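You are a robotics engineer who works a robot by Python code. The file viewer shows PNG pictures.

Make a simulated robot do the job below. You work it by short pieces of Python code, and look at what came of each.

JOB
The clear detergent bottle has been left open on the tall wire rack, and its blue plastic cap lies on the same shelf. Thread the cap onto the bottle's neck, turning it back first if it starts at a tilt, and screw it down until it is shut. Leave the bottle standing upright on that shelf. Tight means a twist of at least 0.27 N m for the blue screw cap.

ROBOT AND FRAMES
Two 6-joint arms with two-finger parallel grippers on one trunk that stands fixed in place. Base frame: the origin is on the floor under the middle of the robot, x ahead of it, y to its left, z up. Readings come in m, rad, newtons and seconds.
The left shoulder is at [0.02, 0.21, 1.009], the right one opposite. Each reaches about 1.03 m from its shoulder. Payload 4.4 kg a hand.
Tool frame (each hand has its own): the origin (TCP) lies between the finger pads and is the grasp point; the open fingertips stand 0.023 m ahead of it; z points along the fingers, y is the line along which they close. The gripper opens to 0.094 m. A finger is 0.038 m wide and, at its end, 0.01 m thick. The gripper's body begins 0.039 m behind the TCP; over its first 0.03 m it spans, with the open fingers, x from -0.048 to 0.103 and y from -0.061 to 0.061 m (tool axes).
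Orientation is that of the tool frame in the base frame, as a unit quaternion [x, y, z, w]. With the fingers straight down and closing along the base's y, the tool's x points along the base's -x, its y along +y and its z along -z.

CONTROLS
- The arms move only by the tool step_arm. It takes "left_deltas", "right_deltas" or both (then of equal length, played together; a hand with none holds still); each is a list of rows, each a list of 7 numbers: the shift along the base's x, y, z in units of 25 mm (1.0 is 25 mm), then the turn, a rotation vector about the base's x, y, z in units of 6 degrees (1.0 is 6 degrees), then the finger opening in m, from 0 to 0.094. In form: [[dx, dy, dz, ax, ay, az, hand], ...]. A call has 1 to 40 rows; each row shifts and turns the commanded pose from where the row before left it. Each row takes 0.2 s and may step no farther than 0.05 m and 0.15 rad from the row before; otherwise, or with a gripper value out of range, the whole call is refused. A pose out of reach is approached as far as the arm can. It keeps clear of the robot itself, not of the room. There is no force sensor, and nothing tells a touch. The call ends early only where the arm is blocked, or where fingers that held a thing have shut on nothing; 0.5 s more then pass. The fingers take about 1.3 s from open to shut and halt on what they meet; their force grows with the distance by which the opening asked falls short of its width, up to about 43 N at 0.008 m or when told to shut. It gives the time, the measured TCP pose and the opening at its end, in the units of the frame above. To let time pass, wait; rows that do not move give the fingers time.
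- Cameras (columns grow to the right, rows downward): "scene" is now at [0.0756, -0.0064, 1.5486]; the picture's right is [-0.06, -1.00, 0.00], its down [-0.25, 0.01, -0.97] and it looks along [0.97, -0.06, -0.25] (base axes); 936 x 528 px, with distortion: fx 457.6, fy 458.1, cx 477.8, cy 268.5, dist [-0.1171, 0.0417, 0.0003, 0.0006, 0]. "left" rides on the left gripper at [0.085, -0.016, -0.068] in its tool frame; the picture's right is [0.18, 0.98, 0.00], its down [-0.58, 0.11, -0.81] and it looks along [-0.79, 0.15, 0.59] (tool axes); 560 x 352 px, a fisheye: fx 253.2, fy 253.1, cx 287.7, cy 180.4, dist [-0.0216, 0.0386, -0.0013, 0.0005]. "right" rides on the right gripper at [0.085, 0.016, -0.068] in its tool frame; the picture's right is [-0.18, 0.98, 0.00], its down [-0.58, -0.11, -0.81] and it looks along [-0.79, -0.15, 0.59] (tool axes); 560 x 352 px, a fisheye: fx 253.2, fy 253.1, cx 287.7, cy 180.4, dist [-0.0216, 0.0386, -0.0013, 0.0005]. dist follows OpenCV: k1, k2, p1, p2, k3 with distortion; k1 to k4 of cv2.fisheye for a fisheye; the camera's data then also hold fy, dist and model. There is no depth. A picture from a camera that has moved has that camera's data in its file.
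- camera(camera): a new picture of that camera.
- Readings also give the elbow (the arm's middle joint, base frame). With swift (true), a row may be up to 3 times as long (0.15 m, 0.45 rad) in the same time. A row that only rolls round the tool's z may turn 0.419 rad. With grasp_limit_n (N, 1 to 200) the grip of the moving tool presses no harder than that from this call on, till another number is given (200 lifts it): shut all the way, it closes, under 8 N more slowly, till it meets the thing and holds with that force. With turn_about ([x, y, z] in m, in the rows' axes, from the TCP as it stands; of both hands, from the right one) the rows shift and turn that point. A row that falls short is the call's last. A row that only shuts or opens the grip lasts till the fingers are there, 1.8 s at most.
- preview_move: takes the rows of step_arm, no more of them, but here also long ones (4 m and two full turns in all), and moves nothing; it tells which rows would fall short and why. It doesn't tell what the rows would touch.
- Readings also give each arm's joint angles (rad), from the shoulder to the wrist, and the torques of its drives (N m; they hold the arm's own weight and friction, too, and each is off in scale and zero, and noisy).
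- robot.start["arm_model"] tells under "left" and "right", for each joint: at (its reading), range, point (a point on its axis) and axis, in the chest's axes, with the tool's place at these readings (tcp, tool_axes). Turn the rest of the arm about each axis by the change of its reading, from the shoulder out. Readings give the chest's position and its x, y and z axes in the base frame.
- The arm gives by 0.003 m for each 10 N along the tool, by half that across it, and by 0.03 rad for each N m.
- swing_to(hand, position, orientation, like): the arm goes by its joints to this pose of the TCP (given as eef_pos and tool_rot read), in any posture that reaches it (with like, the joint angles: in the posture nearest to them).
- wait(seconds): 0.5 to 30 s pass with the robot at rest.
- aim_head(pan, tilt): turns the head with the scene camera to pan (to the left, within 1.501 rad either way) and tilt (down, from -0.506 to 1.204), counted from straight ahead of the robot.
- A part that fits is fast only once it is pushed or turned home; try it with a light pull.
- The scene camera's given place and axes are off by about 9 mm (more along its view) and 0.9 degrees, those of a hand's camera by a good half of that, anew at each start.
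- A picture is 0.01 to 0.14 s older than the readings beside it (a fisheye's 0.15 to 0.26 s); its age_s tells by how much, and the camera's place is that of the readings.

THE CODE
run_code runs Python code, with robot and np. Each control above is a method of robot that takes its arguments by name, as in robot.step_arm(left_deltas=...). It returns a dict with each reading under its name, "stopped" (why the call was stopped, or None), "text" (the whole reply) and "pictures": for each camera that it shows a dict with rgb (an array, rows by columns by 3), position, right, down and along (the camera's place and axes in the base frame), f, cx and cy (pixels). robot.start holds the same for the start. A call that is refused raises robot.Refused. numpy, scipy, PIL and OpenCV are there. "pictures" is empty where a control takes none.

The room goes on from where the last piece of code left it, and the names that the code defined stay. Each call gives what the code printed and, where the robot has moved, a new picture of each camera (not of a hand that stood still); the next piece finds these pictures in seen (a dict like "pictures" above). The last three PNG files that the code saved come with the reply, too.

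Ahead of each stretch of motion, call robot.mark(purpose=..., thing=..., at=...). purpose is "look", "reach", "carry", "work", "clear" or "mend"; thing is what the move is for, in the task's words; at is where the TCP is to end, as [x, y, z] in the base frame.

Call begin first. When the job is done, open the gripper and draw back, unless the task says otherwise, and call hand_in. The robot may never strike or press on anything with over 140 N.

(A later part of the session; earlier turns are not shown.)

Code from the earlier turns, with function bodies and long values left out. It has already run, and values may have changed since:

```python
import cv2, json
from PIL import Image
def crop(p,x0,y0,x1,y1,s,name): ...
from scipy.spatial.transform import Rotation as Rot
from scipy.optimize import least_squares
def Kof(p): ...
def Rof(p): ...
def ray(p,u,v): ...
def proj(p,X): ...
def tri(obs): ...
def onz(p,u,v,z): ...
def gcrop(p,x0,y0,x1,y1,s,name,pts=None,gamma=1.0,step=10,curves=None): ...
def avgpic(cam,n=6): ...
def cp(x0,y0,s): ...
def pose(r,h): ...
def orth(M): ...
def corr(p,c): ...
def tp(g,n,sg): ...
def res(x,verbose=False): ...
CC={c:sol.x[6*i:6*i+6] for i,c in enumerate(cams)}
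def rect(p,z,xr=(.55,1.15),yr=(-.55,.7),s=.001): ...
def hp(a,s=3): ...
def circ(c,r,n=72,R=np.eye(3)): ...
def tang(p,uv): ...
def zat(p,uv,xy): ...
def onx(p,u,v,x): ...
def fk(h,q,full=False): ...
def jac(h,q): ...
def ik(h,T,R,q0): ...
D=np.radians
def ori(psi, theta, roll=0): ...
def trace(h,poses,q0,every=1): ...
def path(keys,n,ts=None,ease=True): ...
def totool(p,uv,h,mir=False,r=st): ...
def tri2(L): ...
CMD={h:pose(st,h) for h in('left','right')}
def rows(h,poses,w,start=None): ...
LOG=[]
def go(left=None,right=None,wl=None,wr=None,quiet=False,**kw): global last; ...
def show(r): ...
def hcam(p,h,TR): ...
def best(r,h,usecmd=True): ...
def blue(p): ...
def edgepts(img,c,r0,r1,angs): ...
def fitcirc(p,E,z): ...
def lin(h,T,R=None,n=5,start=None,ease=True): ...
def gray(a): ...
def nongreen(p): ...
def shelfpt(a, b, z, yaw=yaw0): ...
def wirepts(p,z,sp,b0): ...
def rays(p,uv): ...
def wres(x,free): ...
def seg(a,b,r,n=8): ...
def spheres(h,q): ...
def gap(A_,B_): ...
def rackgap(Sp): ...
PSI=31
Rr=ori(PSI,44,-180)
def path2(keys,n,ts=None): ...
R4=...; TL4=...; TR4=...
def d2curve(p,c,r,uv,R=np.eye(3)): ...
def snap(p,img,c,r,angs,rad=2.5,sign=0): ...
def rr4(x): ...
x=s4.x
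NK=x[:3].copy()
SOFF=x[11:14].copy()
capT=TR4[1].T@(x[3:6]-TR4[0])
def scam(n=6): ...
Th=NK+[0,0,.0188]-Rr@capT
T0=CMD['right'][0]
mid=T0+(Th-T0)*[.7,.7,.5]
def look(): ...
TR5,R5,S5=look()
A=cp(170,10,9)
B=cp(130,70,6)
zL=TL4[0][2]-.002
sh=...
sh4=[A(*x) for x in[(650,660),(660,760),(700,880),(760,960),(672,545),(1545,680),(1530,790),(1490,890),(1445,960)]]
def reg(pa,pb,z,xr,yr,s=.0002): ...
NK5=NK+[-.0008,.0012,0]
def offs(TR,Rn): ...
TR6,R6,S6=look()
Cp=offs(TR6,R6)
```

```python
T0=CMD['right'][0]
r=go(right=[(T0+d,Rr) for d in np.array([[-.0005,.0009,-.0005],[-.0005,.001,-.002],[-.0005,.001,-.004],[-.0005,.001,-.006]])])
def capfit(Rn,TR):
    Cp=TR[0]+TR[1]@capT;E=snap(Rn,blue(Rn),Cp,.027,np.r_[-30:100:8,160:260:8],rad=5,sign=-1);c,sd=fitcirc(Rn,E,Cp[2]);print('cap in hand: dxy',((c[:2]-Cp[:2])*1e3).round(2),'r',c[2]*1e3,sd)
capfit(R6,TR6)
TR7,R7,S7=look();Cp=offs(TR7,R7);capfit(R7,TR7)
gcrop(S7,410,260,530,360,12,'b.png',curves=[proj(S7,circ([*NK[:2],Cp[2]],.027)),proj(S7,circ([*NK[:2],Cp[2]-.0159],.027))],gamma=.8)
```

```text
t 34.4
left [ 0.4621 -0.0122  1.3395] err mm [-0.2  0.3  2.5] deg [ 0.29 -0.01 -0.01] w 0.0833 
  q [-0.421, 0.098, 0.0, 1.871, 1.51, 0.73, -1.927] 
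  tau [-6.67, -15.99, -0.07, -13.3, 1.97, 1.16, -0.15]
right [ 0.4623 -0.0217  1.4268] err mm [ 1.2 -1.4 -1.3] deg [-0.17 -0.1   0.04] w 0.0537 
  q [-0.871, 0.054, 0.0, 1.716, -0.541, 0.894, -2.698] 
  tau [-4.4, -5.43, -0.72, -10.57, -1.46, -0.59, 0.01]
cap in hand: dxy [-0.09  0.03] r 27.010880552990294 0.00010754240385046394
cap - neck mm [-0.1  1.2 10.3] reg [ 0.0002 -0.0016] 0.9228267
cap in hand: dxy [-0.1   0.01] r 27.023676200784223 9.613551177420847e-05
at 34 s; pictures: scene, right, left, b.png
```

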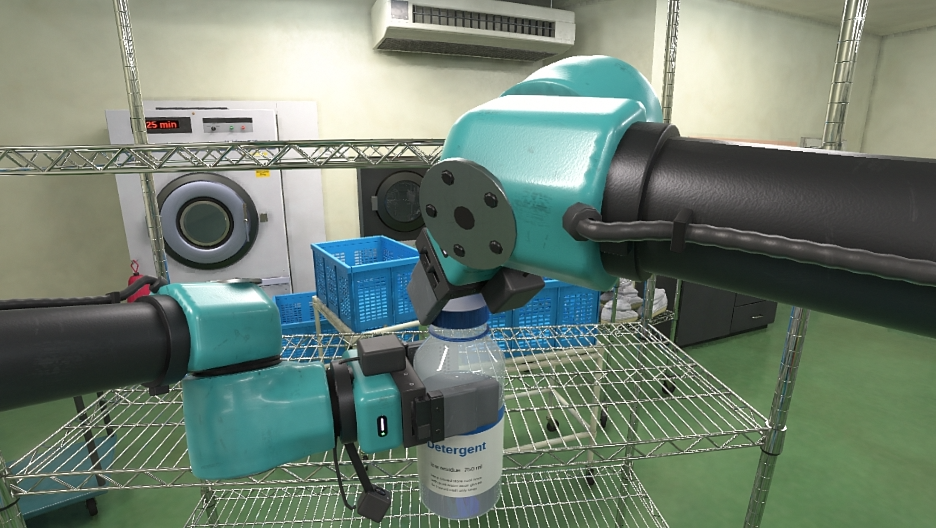

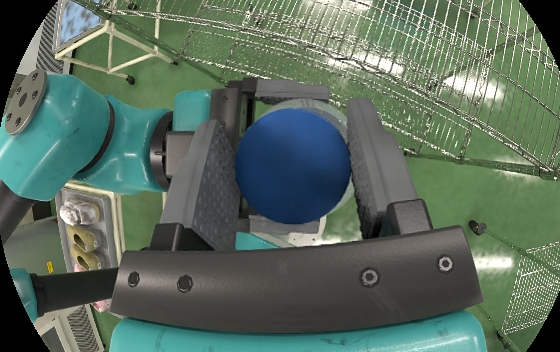

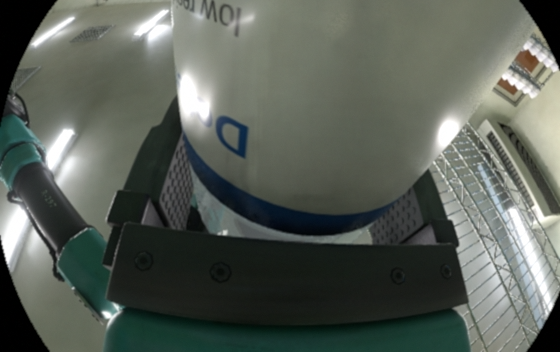

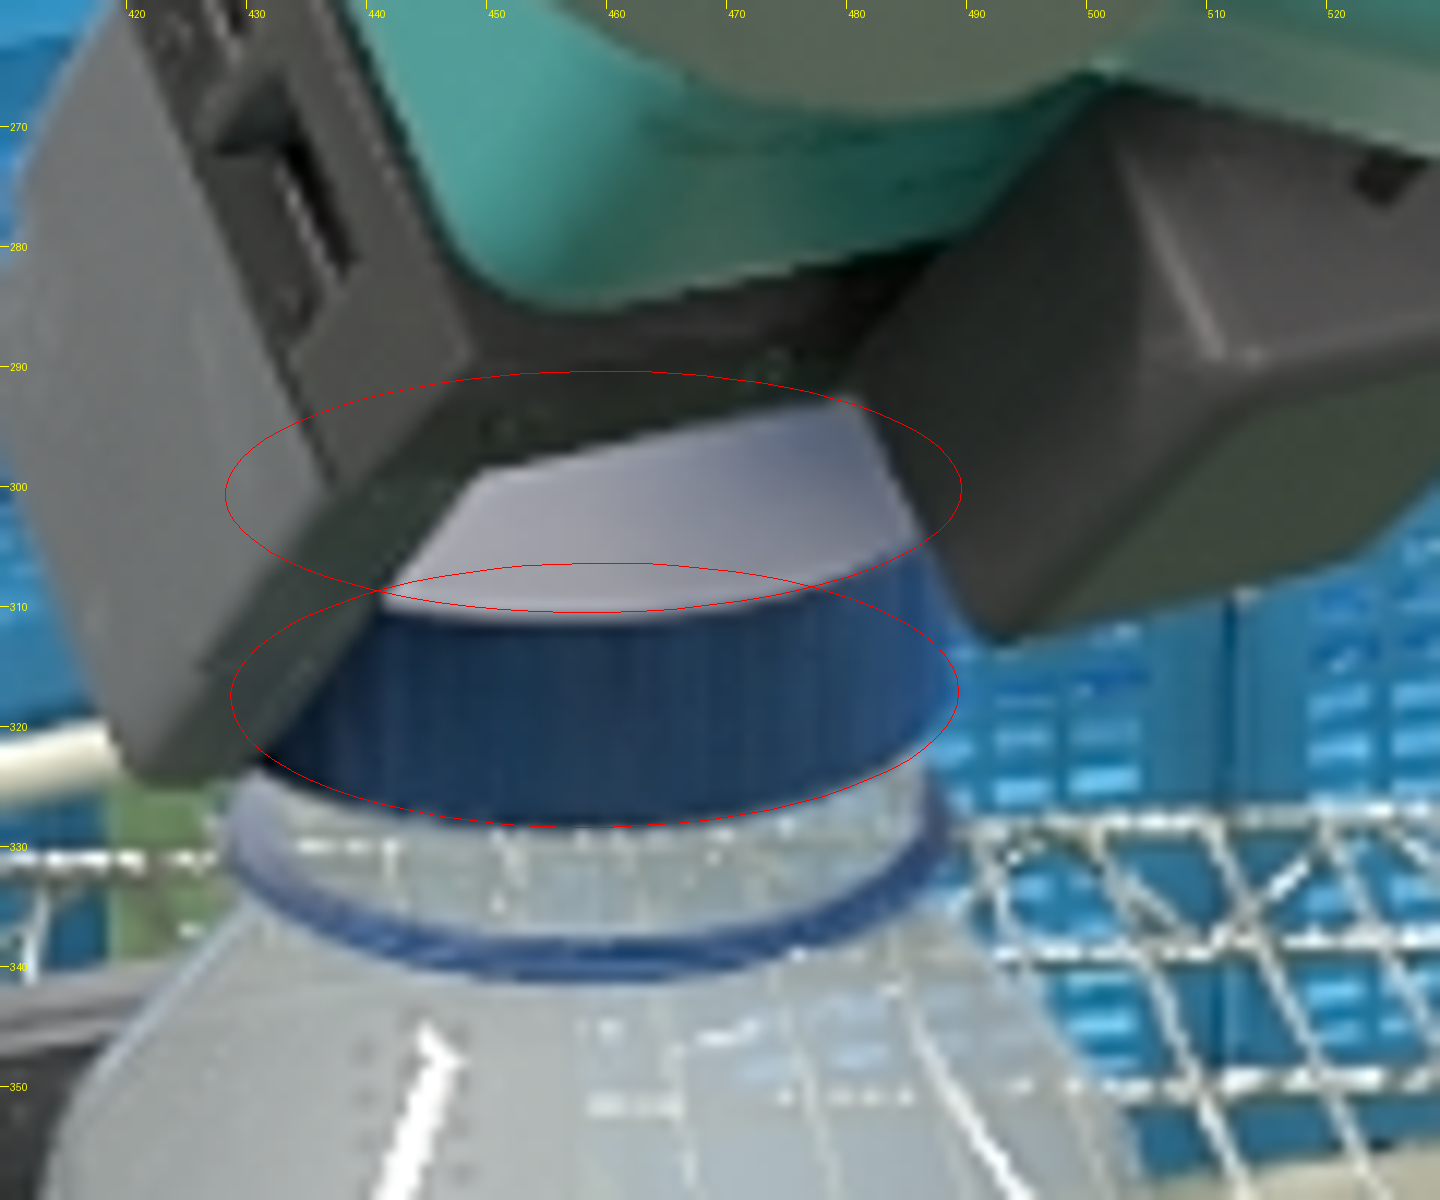

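```python
def shift(pa,pb,box,m=8,U=8):
    x0,y0,x1,y1=box;up=lambda a:cv2.resize(a.astype(np.float32),None,fx=U,fy=U,interpolation=cv2.INTER_CUBIC)
    a=up(pa['rgb'][y0-m:y1+m,x0-m:x1+m])[m*U:-m*U,m*U:-m*U];b=up(pb['rgb'][y0-m:y1+m,x0-m:x1+m])
    c=cv2.matchTemplate(b,a,cv2.TM_CCOEFF_NORMED);i,j=np.unravel_index(c.argmax(),c.shape);return (float(j/U-m),float(i/U-m),round(float(c.max()),2))
def state(Sn):
    print('px shifts: ring',shift(S7,Sn,(436,335,482,344),4),'label',shift(S7,Sn,(426,440,488,458)),'Lgrip',shift(S7,Sn,(372,405,440,442)),'cap',shift(S7,Sn,(440,305,490,331)))
T0=CMD['right'][0]
r=go(right=lin('right',T0+[0,-.0005,-.003],n=3))
TR8,R8,S8=look();Cp=offs(TR8,R8);capfit(R8,TR8);state(S6);state(S8)
gcrop(S8,410,260,530,360,12,'b.png',curves=[proj(S8,circ([*NK[:2],Cp[2]],.027)),proj(S8,circ([*NK[:2],Cp[2]-.0159],.027))],gamma=.8)
```

```text
t 35.5
left [ 0.4619 -0.0121  1.3398] err mm [-0.4  0.4  2.8] deg [ 0.25 -0.07  0.17] w 0.0833 
  q [-0.421, 0.098, 0.0, 1.871, 1.511, 0.73, -1.929] 
  tau [-6.75, -15.36, 0.18, -12.86, 1.67, 0.79, -0.09]
right [ 0.4619 -0.0203  1.4262] err mm [0.8 0.5 1.1] deg [-0.08 -0.23  0.2 ] w 0.0537 
  q [-0.871, 0.052, 0.0, 1.726, -0.545, 0.885, -2.693] 
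  tau [-4.24, -6.13, -0.85, -10.74, -1.58, -0.85, 0.05]
cap - neck mm [ 0.1 -0.2  8.8] reg [-0.0004  0.0008] 0.91652673
cap in hand: dxy [-0.15 -0.07] r 27.031810872038513 0.00011315724258946523
px shifts: ring (0.125, 0.125, 0.98) label (0.125, 0.0, 1.0) Lgrip (0.0, 0.0, 1.0) cap (1.875, -7.125, 0.97)
px shifts: ring (-0.625, 0.0, 0.96) label (0.0, 0.0, 1.0) Lgrip (-0.25, -0.125, 0.99) cap (0.0, 3.5, 0.95)
at 35 s; pictures: scene, left, b.png
```

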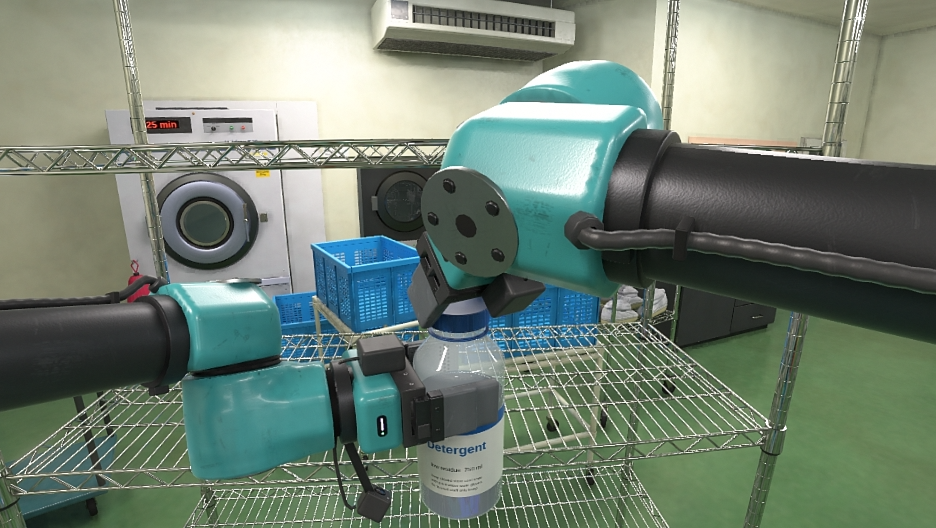

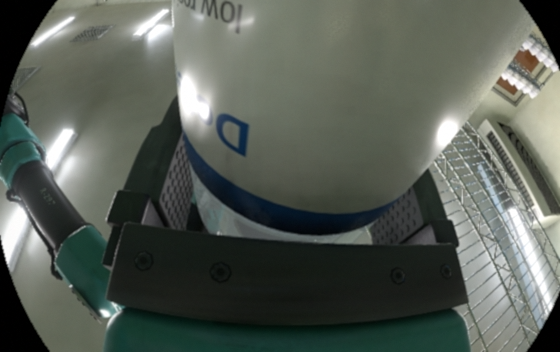

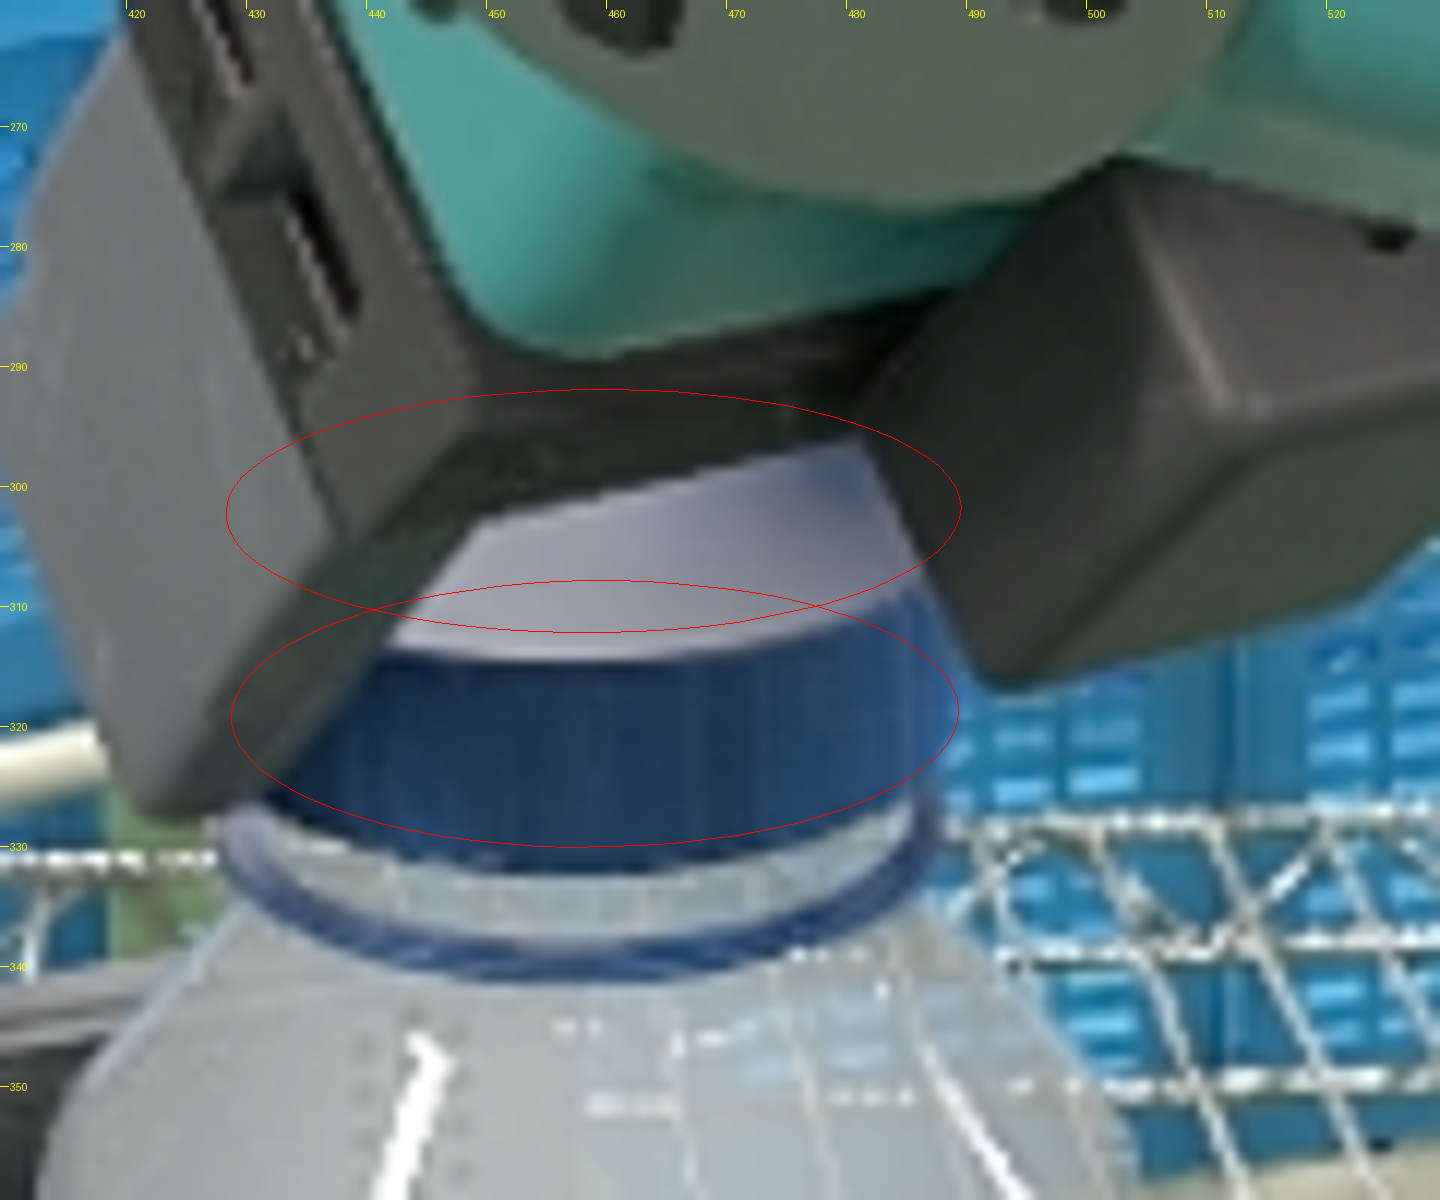

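```python
Tt=np.array([NK[0]-.0006,NK[1]+.0003,1.421]);T0=CMD['right'][0]
pR=[CMD['right']]+path2([[*T0,PSI,44,-180],[*((T0+Tt)/2+[0,0,.004]),28,67,-180],[*Tt,25,90,-180]],9)
trace('right',pR,np.array(last['right_joint angles']),3)
pv=robot.preview_move(right_deltas=rows('right',pR,.07))['text'];print(pv)
if 'every row' in pv:
    robot.mark(purpose='reach',thing='blue plastic cap',at=[float(v) for v in Tt])
    r=go(right=pR,wr=.070)
    TR9,R9,S9=look();state(S9)
    gcrop(S9,400,250,520,360,11,'b.png',curves=[proj(S9,circ([*NK[:2],1.410],.027)),proj(S9,circ([*NK[:2],1.410-.0159],.027))],gamma=.8)
    gcrop(R9,170,50,430,250,6,'a.png',curves=[proj(R9,circ([*TR9[0][:2],1.410],.027))],gamma=.7)
```

```text
0 [ 0.461 -0.021  1.425] [-0.87  0.05  0.    1.73 -0.54  0.89 -2.69] dq0.00 elb [ 0.06 -0.32  1.46] wr [ 0.352 -0.086  1.548]  
3 [ 0.462 -0.021  1.427] [-0.87  0.13  0.    1.56 -0.44  1.17 -2.76] dq0.13 elb [ 0.09 -0.29  1.47] wr [ 0.377 -0.069  1.574]  
6 [ 0.464 -0.02   1.426] [-0.85  0.29  0.    1.29 -0.31  1.62 -2.8 ] dq0.14 elb [ 0.13 -0.24  1.46] wr [ 0.43  -0.037  1.598]  
9 [ 0.465 -0.02   1.421] [-0.82  0.38  0.    1.16 -0.25  1.86 -2.79] dq0.04 elb [ 0.16 -0.21  1.46] wr [ 0.465 -0.02   1.598]  
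every row is in reach
t 38.0
left [ 0.4622 -0.0125  1.3392] err mm [-0.1 -0.   2.2] deg [ 0.29 -0.01 -0.14] w 0.0833 
  q [-0.421, 0.098, 0.0, 1.871, 1.51, 0.728, -1.929] 
  tau [-6.57, -16.44, -0.1, -13.51, 1.87, 1.13, -0.1]
right [ 0.4661 -0.0196  1.4203] err mm [ 0.8  0.5 -0.7] deg [ 0.14 -0.09  0.18] w 0.0699 
  q [-0.822, 0.386, 0.0, 1.154, -0.244, 1.855, -2.798] 
  tau [-6.4, -15.77, -1.29, -9.42, -1.3, 0.15, 0.07]
px shifts: ring (0.25, 0.5, 0.91) label (0.5, 0.25, 0.97) Lgrip (0.5, 0.25, 0.98) cap (0.25, 4.125, 0.8)
at 38 s; pictures: scene, right, left, b.png, a.png
```

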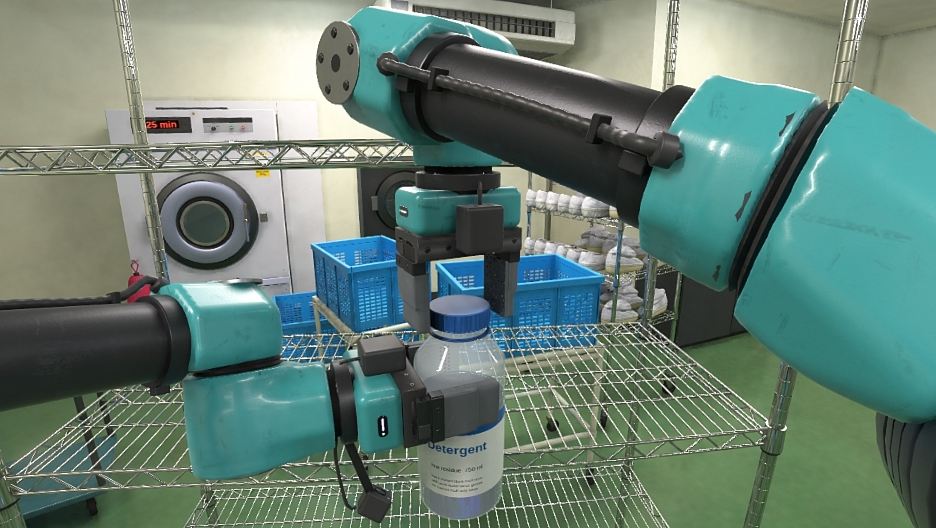

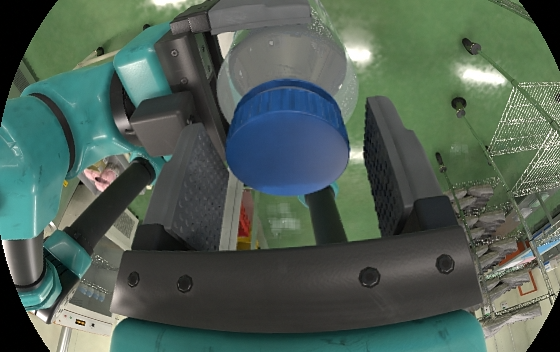

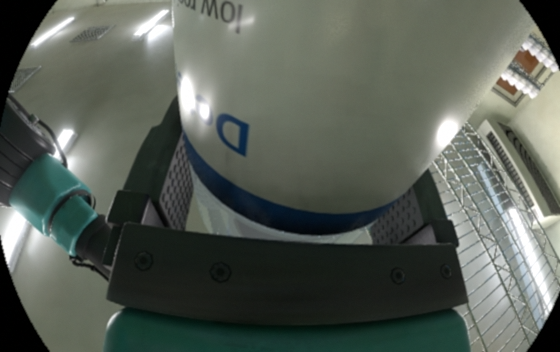

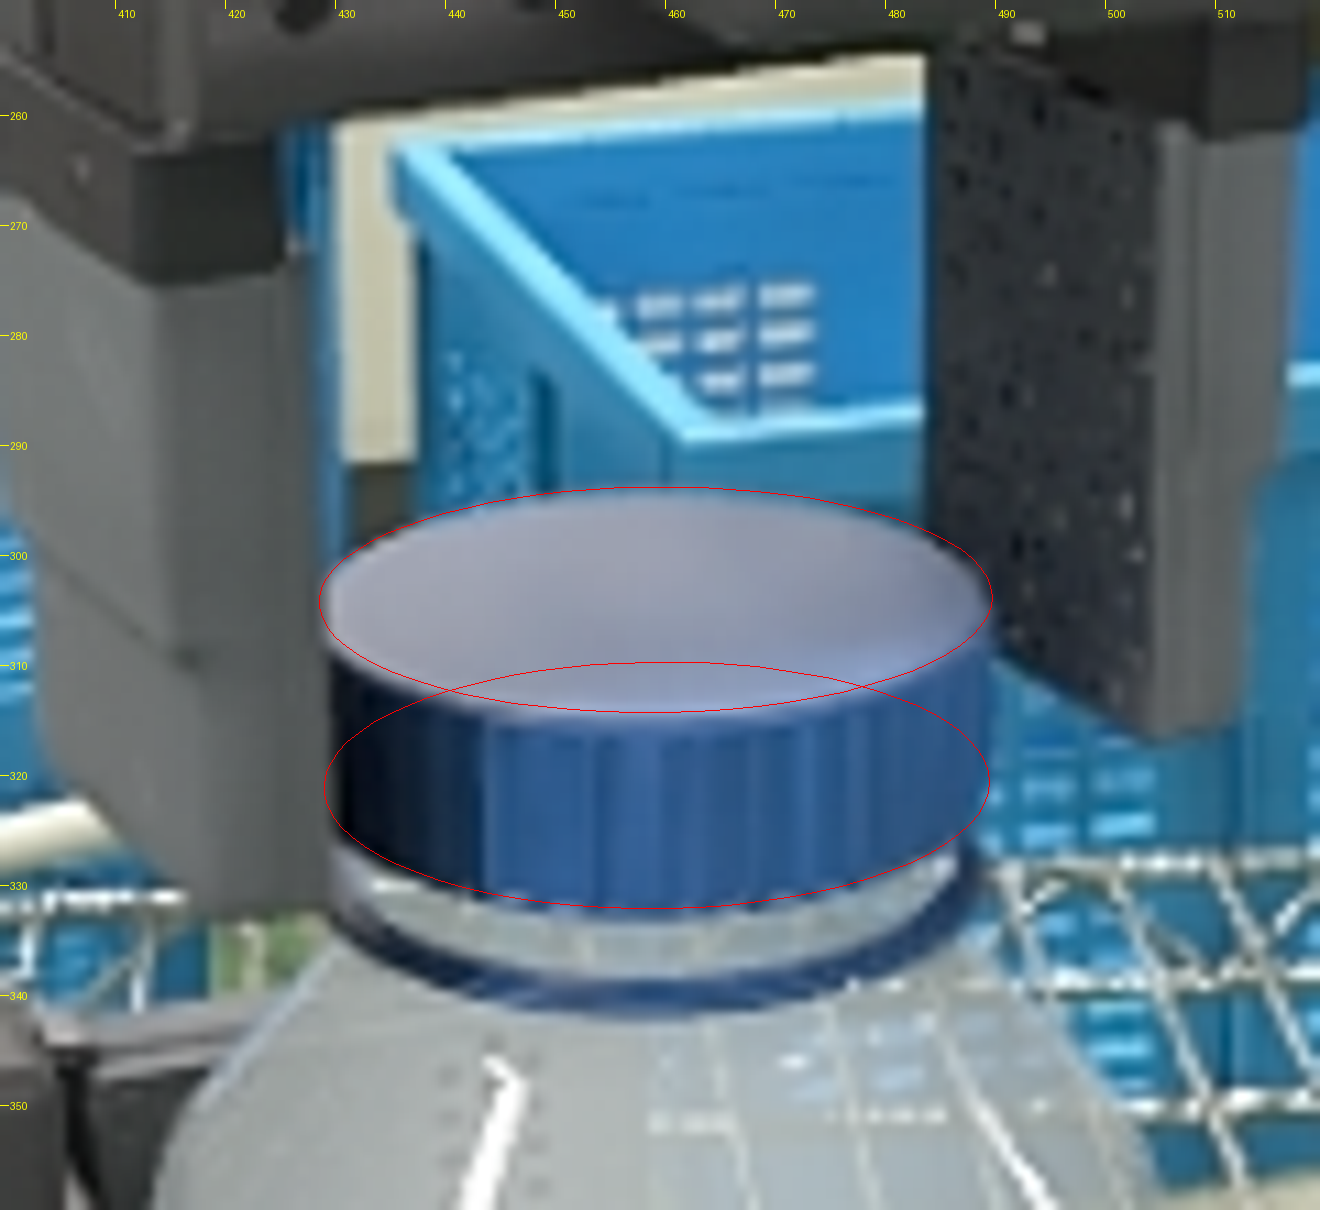

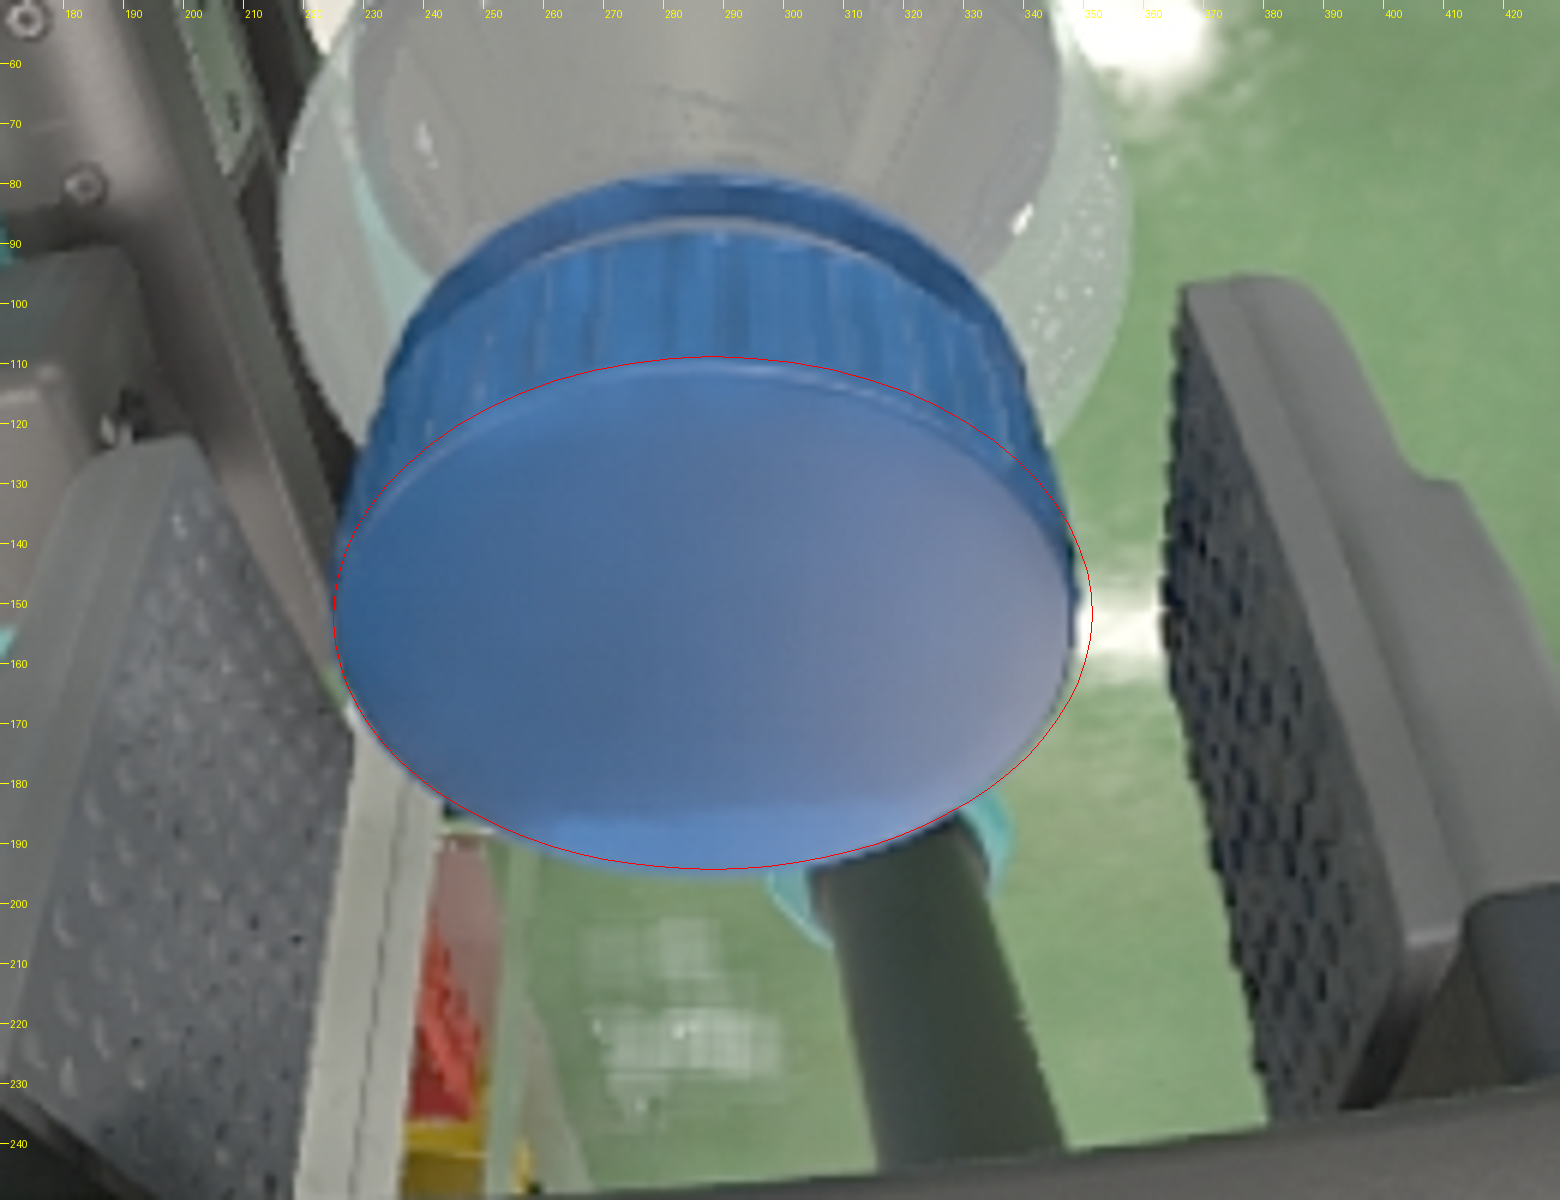

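```python
A=cp(170,50,6);B=cp(400,250,11)
top9=[A(*x) for x in[(329,620),(350,705),(440,802),(560,860),(700,878),(850,862),(960,812),(1045,722),(1078,610),(700,360),(560,380),(850,378)]]
bot9=[A(*x) for x in[(705,229),(600,243),(810,243),(500,282),(900,280)]]
topS=[B(*x) for x in[(660,491),(550,499),(440,521),(360,558),(780,498),(880,521),(950,552),(993,600)]]
botS=[B(*x) for x in[(660,920),(560,913),(450,893),(380,866),(770,910),(870,888),(940,860)]]
def tilt(a,b):return Rot.from_rotvec([a,b,0]).as_matrix()
s=least_squares(lambda x:np.r_[d2curve(R9,x[:3],.027,top9,tilt(*x[3:5])),d2curve(R9,x[:3]-tilt(*x[3:5])[:,2]*x[5],.027,bot9,tilt(*x[3:5]))],[*NK[:2],1.41,0,0,.016],x_scale=[.001]*3+[.01]*2+[.001])
print('cap by hand cam',s.x,np.degrees(s.x[3:5]),'rel TCP mm',((s.x[:3]-TR9[0])*1e3).round(1),np.std(s.fun))
s2=least_squares(lambda x:np.r_[d2curve(S9,[NK[0],*x[:2]],.027,topS,tilt(*x[2:4])),d2curve(S9,np.r_[NK[0],x[:2]]-tilt(*x[2:4])[:,2]*.016,.027,botS,tilt(*x[2:4]))],[NK[1],1.41,0,0],x_scale=[.001]*2+[.01]*2);print('cap by scene',s2.x,np.degrees(s2.x[2:]))
s3=least_squares(lambda x:np.r_[proj(S9,x+TR9[1]@[-.0186,-.0355,.023])[0]-B(325,912),proj(S9,x+TR9[1]@[-.0186,.0355,.023])[0]-B(1150,742),proj(S9,x+TR9[1]@[.0186,.0355,.0])[0][0]-B(925,400)[0],(x[0]-NK[0])/.001],TR9[0]);print('TCP by scene',s3.x,s3.fun,TR9[0])
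```

```text
cap by hand cam [ 0.4647 -0.0193  1.4092 -0.0144  0.0312  0.0152] [-0.827   1.7851] rel TCP mm [ -1.5   0.3 -10.9] 0.24781008441313282
cap by scene [-0.0205  1.4093  0.001  -0.0059] [ 0.0591 -0.3374]
TCP by scene [ 0.4657 -0.0198  1.4198] [ 1.0351 -0.3987 -0.6456  0.3795 -0.5163 -0.2069] [ 0.4663 -0.0196  1.4202]
at 38 s; pictures: none, as the robot has not moved
```

```python
Tc=CMD['right'][0]+[-.0007,-.0003,0];Rc=CMD['right'][1]
r=go(right=[(Tc,Rc)]*2,wr=[.064,0],grasp_limit_n=10)
Sa=scam();state(Sa)
robot.mark(purpose='work',thing='blue plastic cap',at=[float(v) for v in Tc-[0,0,.004]])
ANG=0.
def scr(a):return (Tc-[0,0,.001*min(1,a/20)+.003*a/360],Rot.from_euler('z',-D(a)).as_matrix()@Rc)
def turn(to,n,**kw):
    global ANG
    r=go(right=[scr(a) for a in np.linspace(ANG,to,n+1)[1:]],**kw);ANG=to;return r
try:r=turn(120,8)
except robot.Refused as e:
    print(e);r=turn(120,15)
Sb=scam();state(Sb)
def pair(a,b,name,box=(415,285,505,350),s=10):
    x0,y0,x1,y1=box;im=np.hstack([((p['rgb'][y0:y1,x0:x1]/255.)**.8*255).astype(np.uint8) for p in(a,b)]);Image.fromarray(im).resize((im.shape[1]*s,im.shape[0]*s),Image.BICUBIC).save(name)
pair(Sa,Sb,'b.png')
```

```text
t 39.6
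left [ 0.4624 -0.0135  1.3373] err mm [ 0.1 -1.   0.3] deg [-0.   -0.   -0.08] w 0.0833 
  q [-0.421, 0.099, 0.0, 1.873, 1.518, 0.731, -1.932] 
  tau [-6.2, -17.34, 0.08, -13.22, 2.04, 1.16, -0.14]
right [ 0.4644 -0.0201  1.4217] err mm [-0.2  0.3  0.7] deg [0.09 0.14 0.18] w 0.0538 
  q [-0.824, 0.384, 0.0, 1.152, -0.244, 1.859, -2.798] 
  tau [-6.21, -14.28, -0.7, -9.05, -1.56, 0.22, 0.05]
px shifts: ring (0.125, 0.75, 0.95) label (1.0, 0.625, 0.97) Lgrip (1.0, 0.5, 0.99) cap (1.0, 4.25, 0.79)
t 41.6
left [ 0.4625 -0.0131  1.337 ] err mm [ 0.2 -0.6  0. ] deg [-0.09  0.16 -0.12] w 0.0833 
  q [-0.417, 0.099, 0.0, 1.873, 1.52, 0.735, -1.934] 
  tau [-7.64, -18.43, -0.07, -14.47, 2.29, 1.4, -0.17]
right [ 0.4654 -0.0199  1.4196] err mm [0.8 0.5 0.6] deg [-0.09 -0.24  0.06] w 0.0538 
  q [-0.826, 0.38, 0.0, 1.162, -0.248, 1.848, -0.696] 
  tau [-5.86, -12.84, -0.88, -8.12, -1.17, -0.07, 0.03]
px shifts: ring (-0.375, 0.875, 0.95) label (0.625, 0.875, 0.98) Lgrip (0.5, 0.875, 0.98) cap (4.0, 6.875, 0.28)
at 42 s; pictures: scene, right, left, b.png
```

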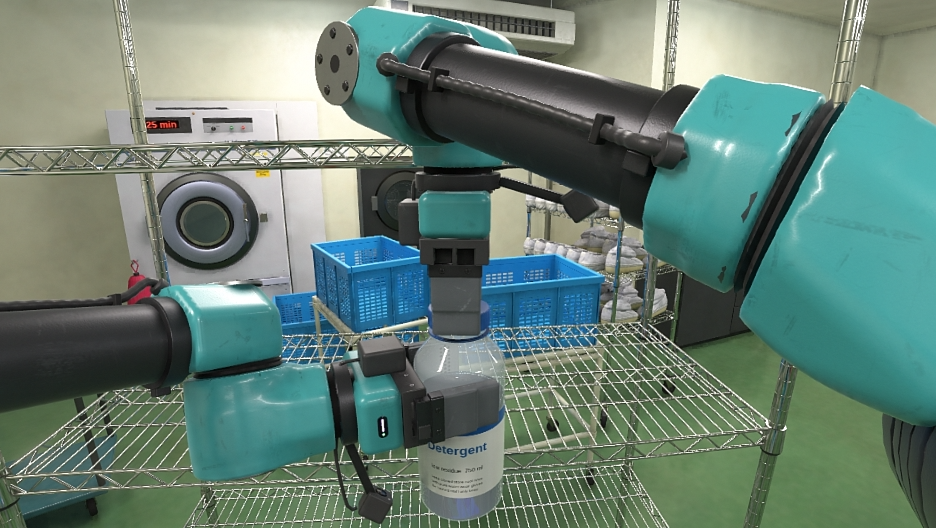

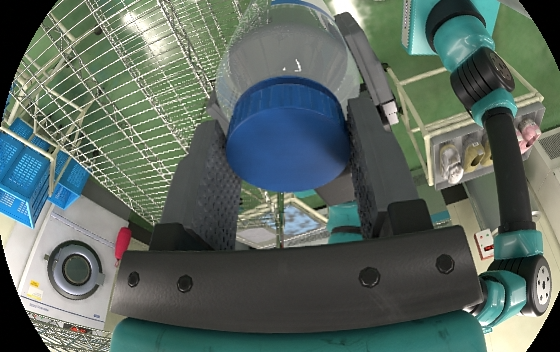

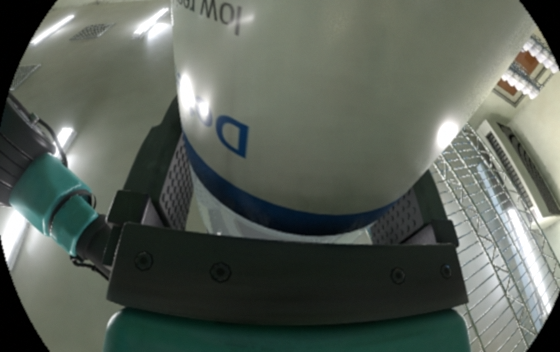

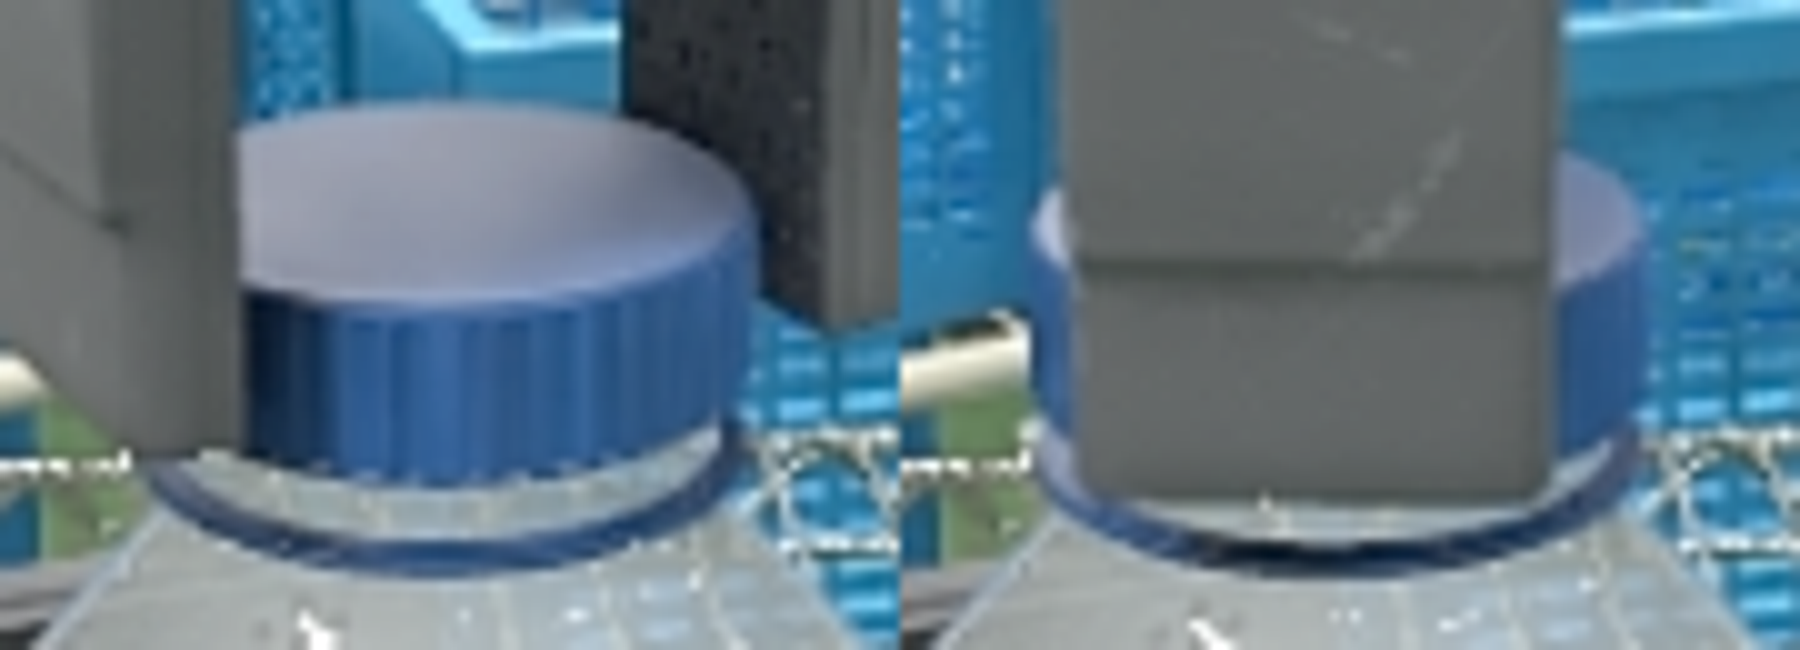

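```python
Rb=avgpic('right',4)
for to,n in((240,7),(320,6)):
    r=turn(to,n)
    if r['stopped'] or abs(r['right_joint torques'][6]-.06)>.17:break
Sc=scam();state(Sc);Rc_=avgpic('right',4)
pair(Sa,Sc,'b.png');pair(Rb,Rc_,'a.png',(210,55,370,205),6);print(r['text'].split('\n')[-4])
```

```text
t 43.3
left [ 0.4624 -0.0135  1.3369] err mm [ 0.1 -1.  -0.1] deg [-0.   -0.   -0.08] w 0.0833 
  q [-0.419, 0.099, 0.0, 1.873, 1.517, 0.733, -1.932] 
  tau [-6.83, -18.71, 0.0, -14.62, 2.24, 1.06, -0.09]
right [ 0.4656 -0.0207  1.4177] err mm [ 1.  -0.3 -0.3] deg [ 0.    0.   -0.06] w 0.0538 
  q [-0.822, 0.38, 0.0, 1.166, -0.244, 1.852, 1.398] 
  tau [-5.43, -14.05, -0.99, -8.1, -1.34, 0.12, 0.05]
t 45.0
left [ 0.4621 -0.0142  1.3384] err mm [-0.2 -1.7  1.4] deg [-0.24  0.36 -0.14] w 0.0833 
  q [-0.419, 0.099, 0.0, 1.873, 1.52, 0.737, -1.93] 
  tau [-6.98, -16.43, -0.04, -13.13, 1.96, 0.78, -0.17]
right [ 0.4642 -0.019   1.4169] err mm [-0.4  1.4 -0.4] deg [-0.16  0.04  0.76] w 0.0542 
  q [-0.824, 0.38, 0.0, 1.171, -0.246, 1.847, 2.782] 
  tau [-5.06, -14.79, -1.1, -9.04, -1.33, -0.3, 0.51]
px shifts: ring (-0.625, 0.5, 0.79) label (0.875, 0.875, 0.98) Lgrip (0.5, 0.5, 0.98) cap (8.0, 5.0, 0.18)
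right joints allow a turn about the tool's z of: [0.175, -5.76]
at 45 s; pictures: scene, right, left, b.png, a.png
```

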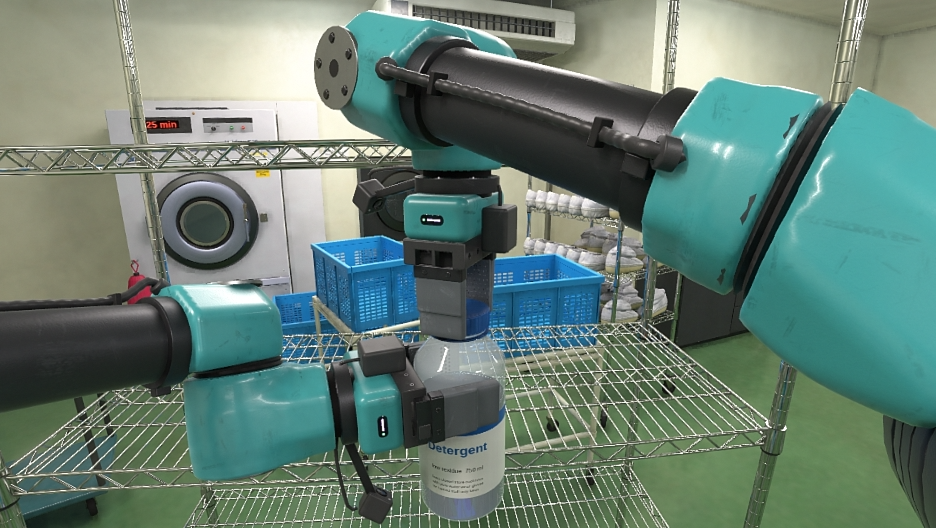

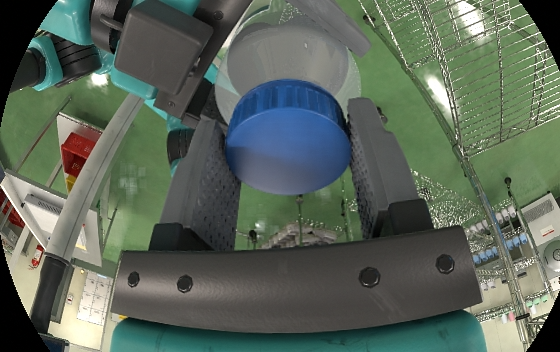

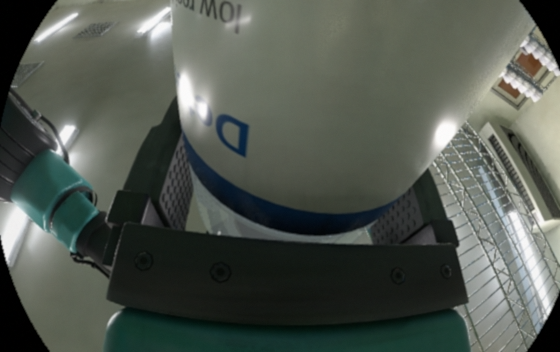

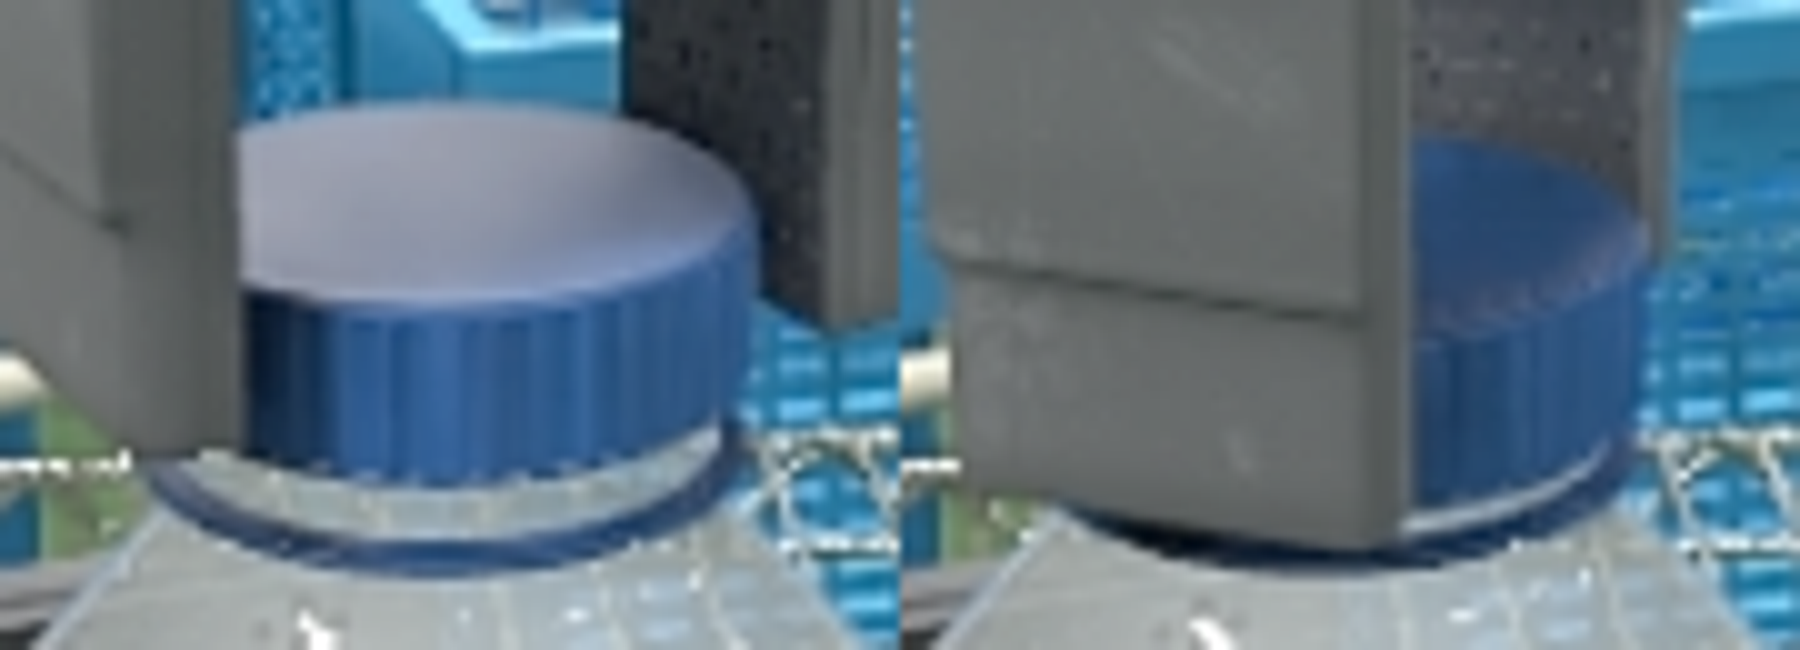

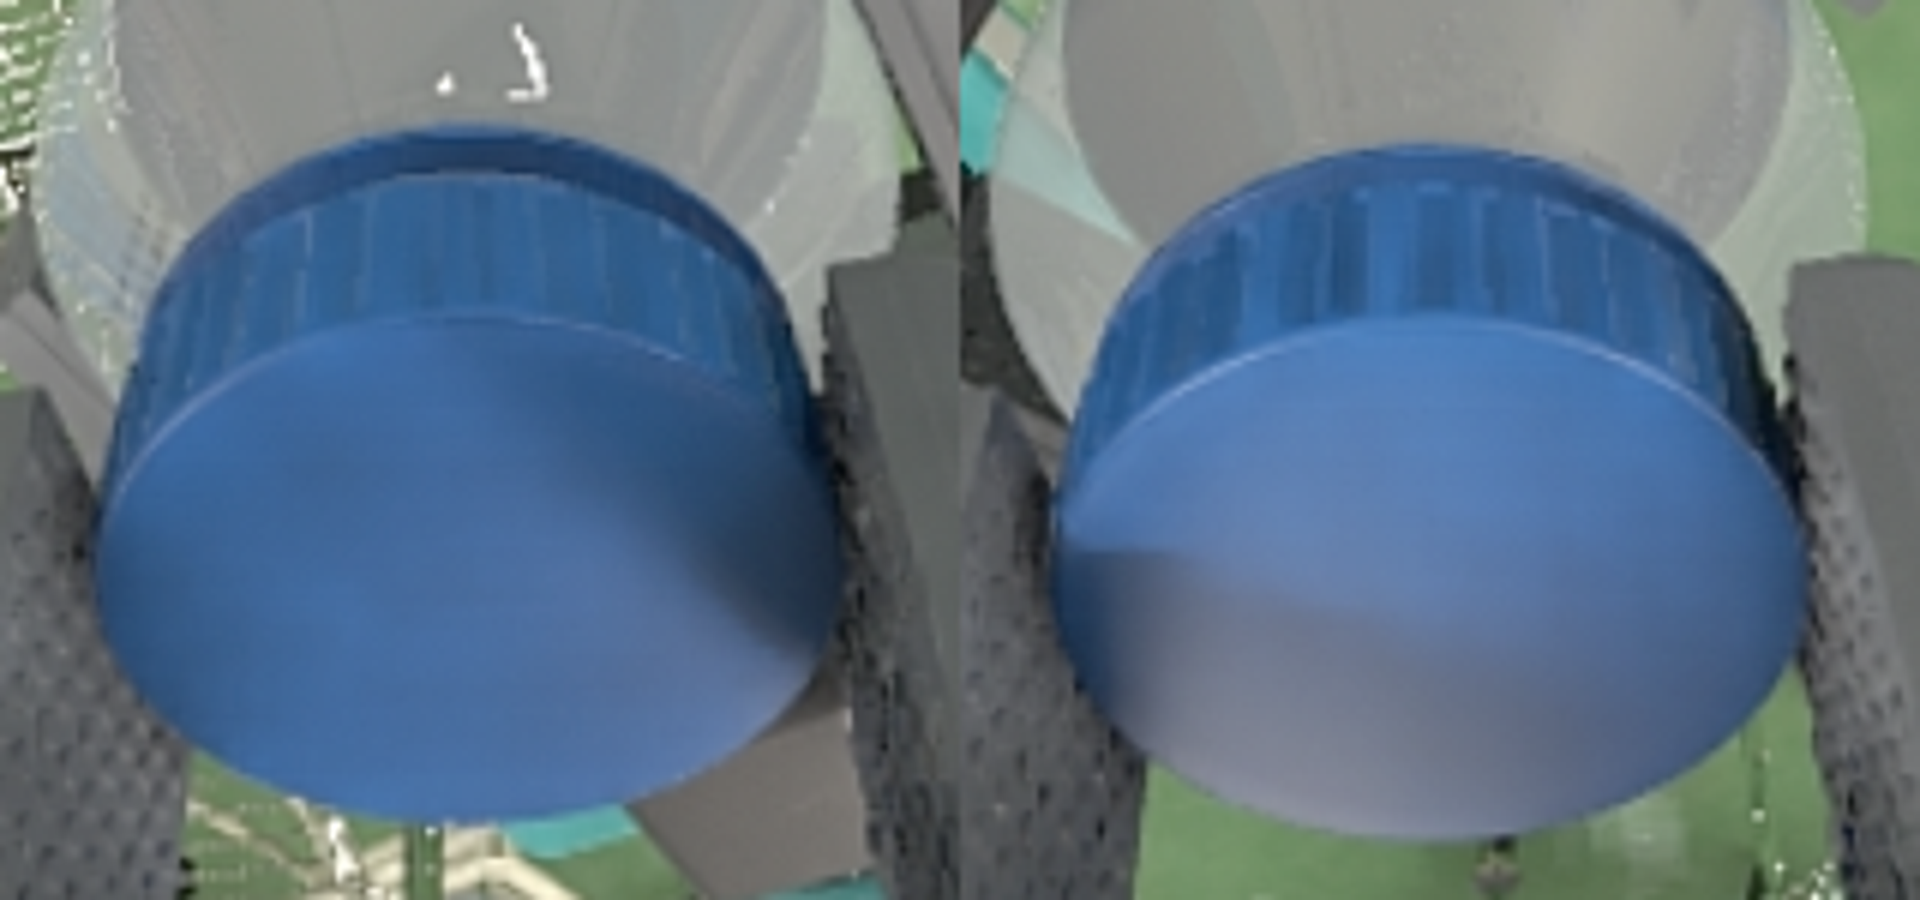

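```python
print('free baseline',np.mean([l['right_joint torques'][6] for l in LOG[:-1]]),np.std([l['right_joint torques'][6] for l in LOG[:-1]]))
for i in range(2):
    r=robot.wait(seconds=.5);last=r;show(r)
TRd,Rd,Sd=look()
gcrop(Sd,440,290,500,350,18,'b.png',gamma=.8,step=5);gcrop(Rd,210,60,370,205,9,'a.png',gamma=.8)
```

```text
free baseline 0.054705882352941174 0.0388235294117647
t 45.5
left [ 0.4622 -0.0143  1.3383] err mm [-0.1 -1.8  1.3] deg [-0.06  0.34  0.04] w 0.0833 
  q [-0.421, 0.099, 0.0, 1.873, 1.518, 0.733, -1.929] 
  tau [-6.94, -17.11, -0.01, -13.05, 1.81, 0.66, -0.18]
right [ 0.4645 -0.0193  1.4168] err mm [-0.1  1.1 -0.5] deg [-0.06  0.1   0.76] w 0.0543 
  q [-0.824, 0.379, 0.0, 1.171, -0.244, 1.845, 2.782] 
  tau [-6.06, -14.26, -0.92, -9.16, -1.56, -0.09, 0.45]
t 46.0
left [ 0.4622 -0.0143  1.3383] err mm [-0.1 -1.8  1.3] deg [-0.17  0.32 -0.08] w 0.0833 
  q [-0.421, 0.099, 0.0, 1.873, 1.518, 0.733, -1.929] 
  tau [-6.77, -17.06, 0.0, -13.21, 1.85, 0.76, -0.12]
right [ 0.4645 -0.0193  1.4168] err mm [-0.1  1.1 -0.5] deg [-0.06  0.1   0.76] w 0.0543 
  q [-0.824, 0.379, 0.0, 1.171, -0.244, 1.845, 2.782] 
  tau [-5.99, -14.72, -1.0, -9.17, -1.54, -0.14, 0.42]
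at 46 s; pictures: scene, left, b.png, a.png
```

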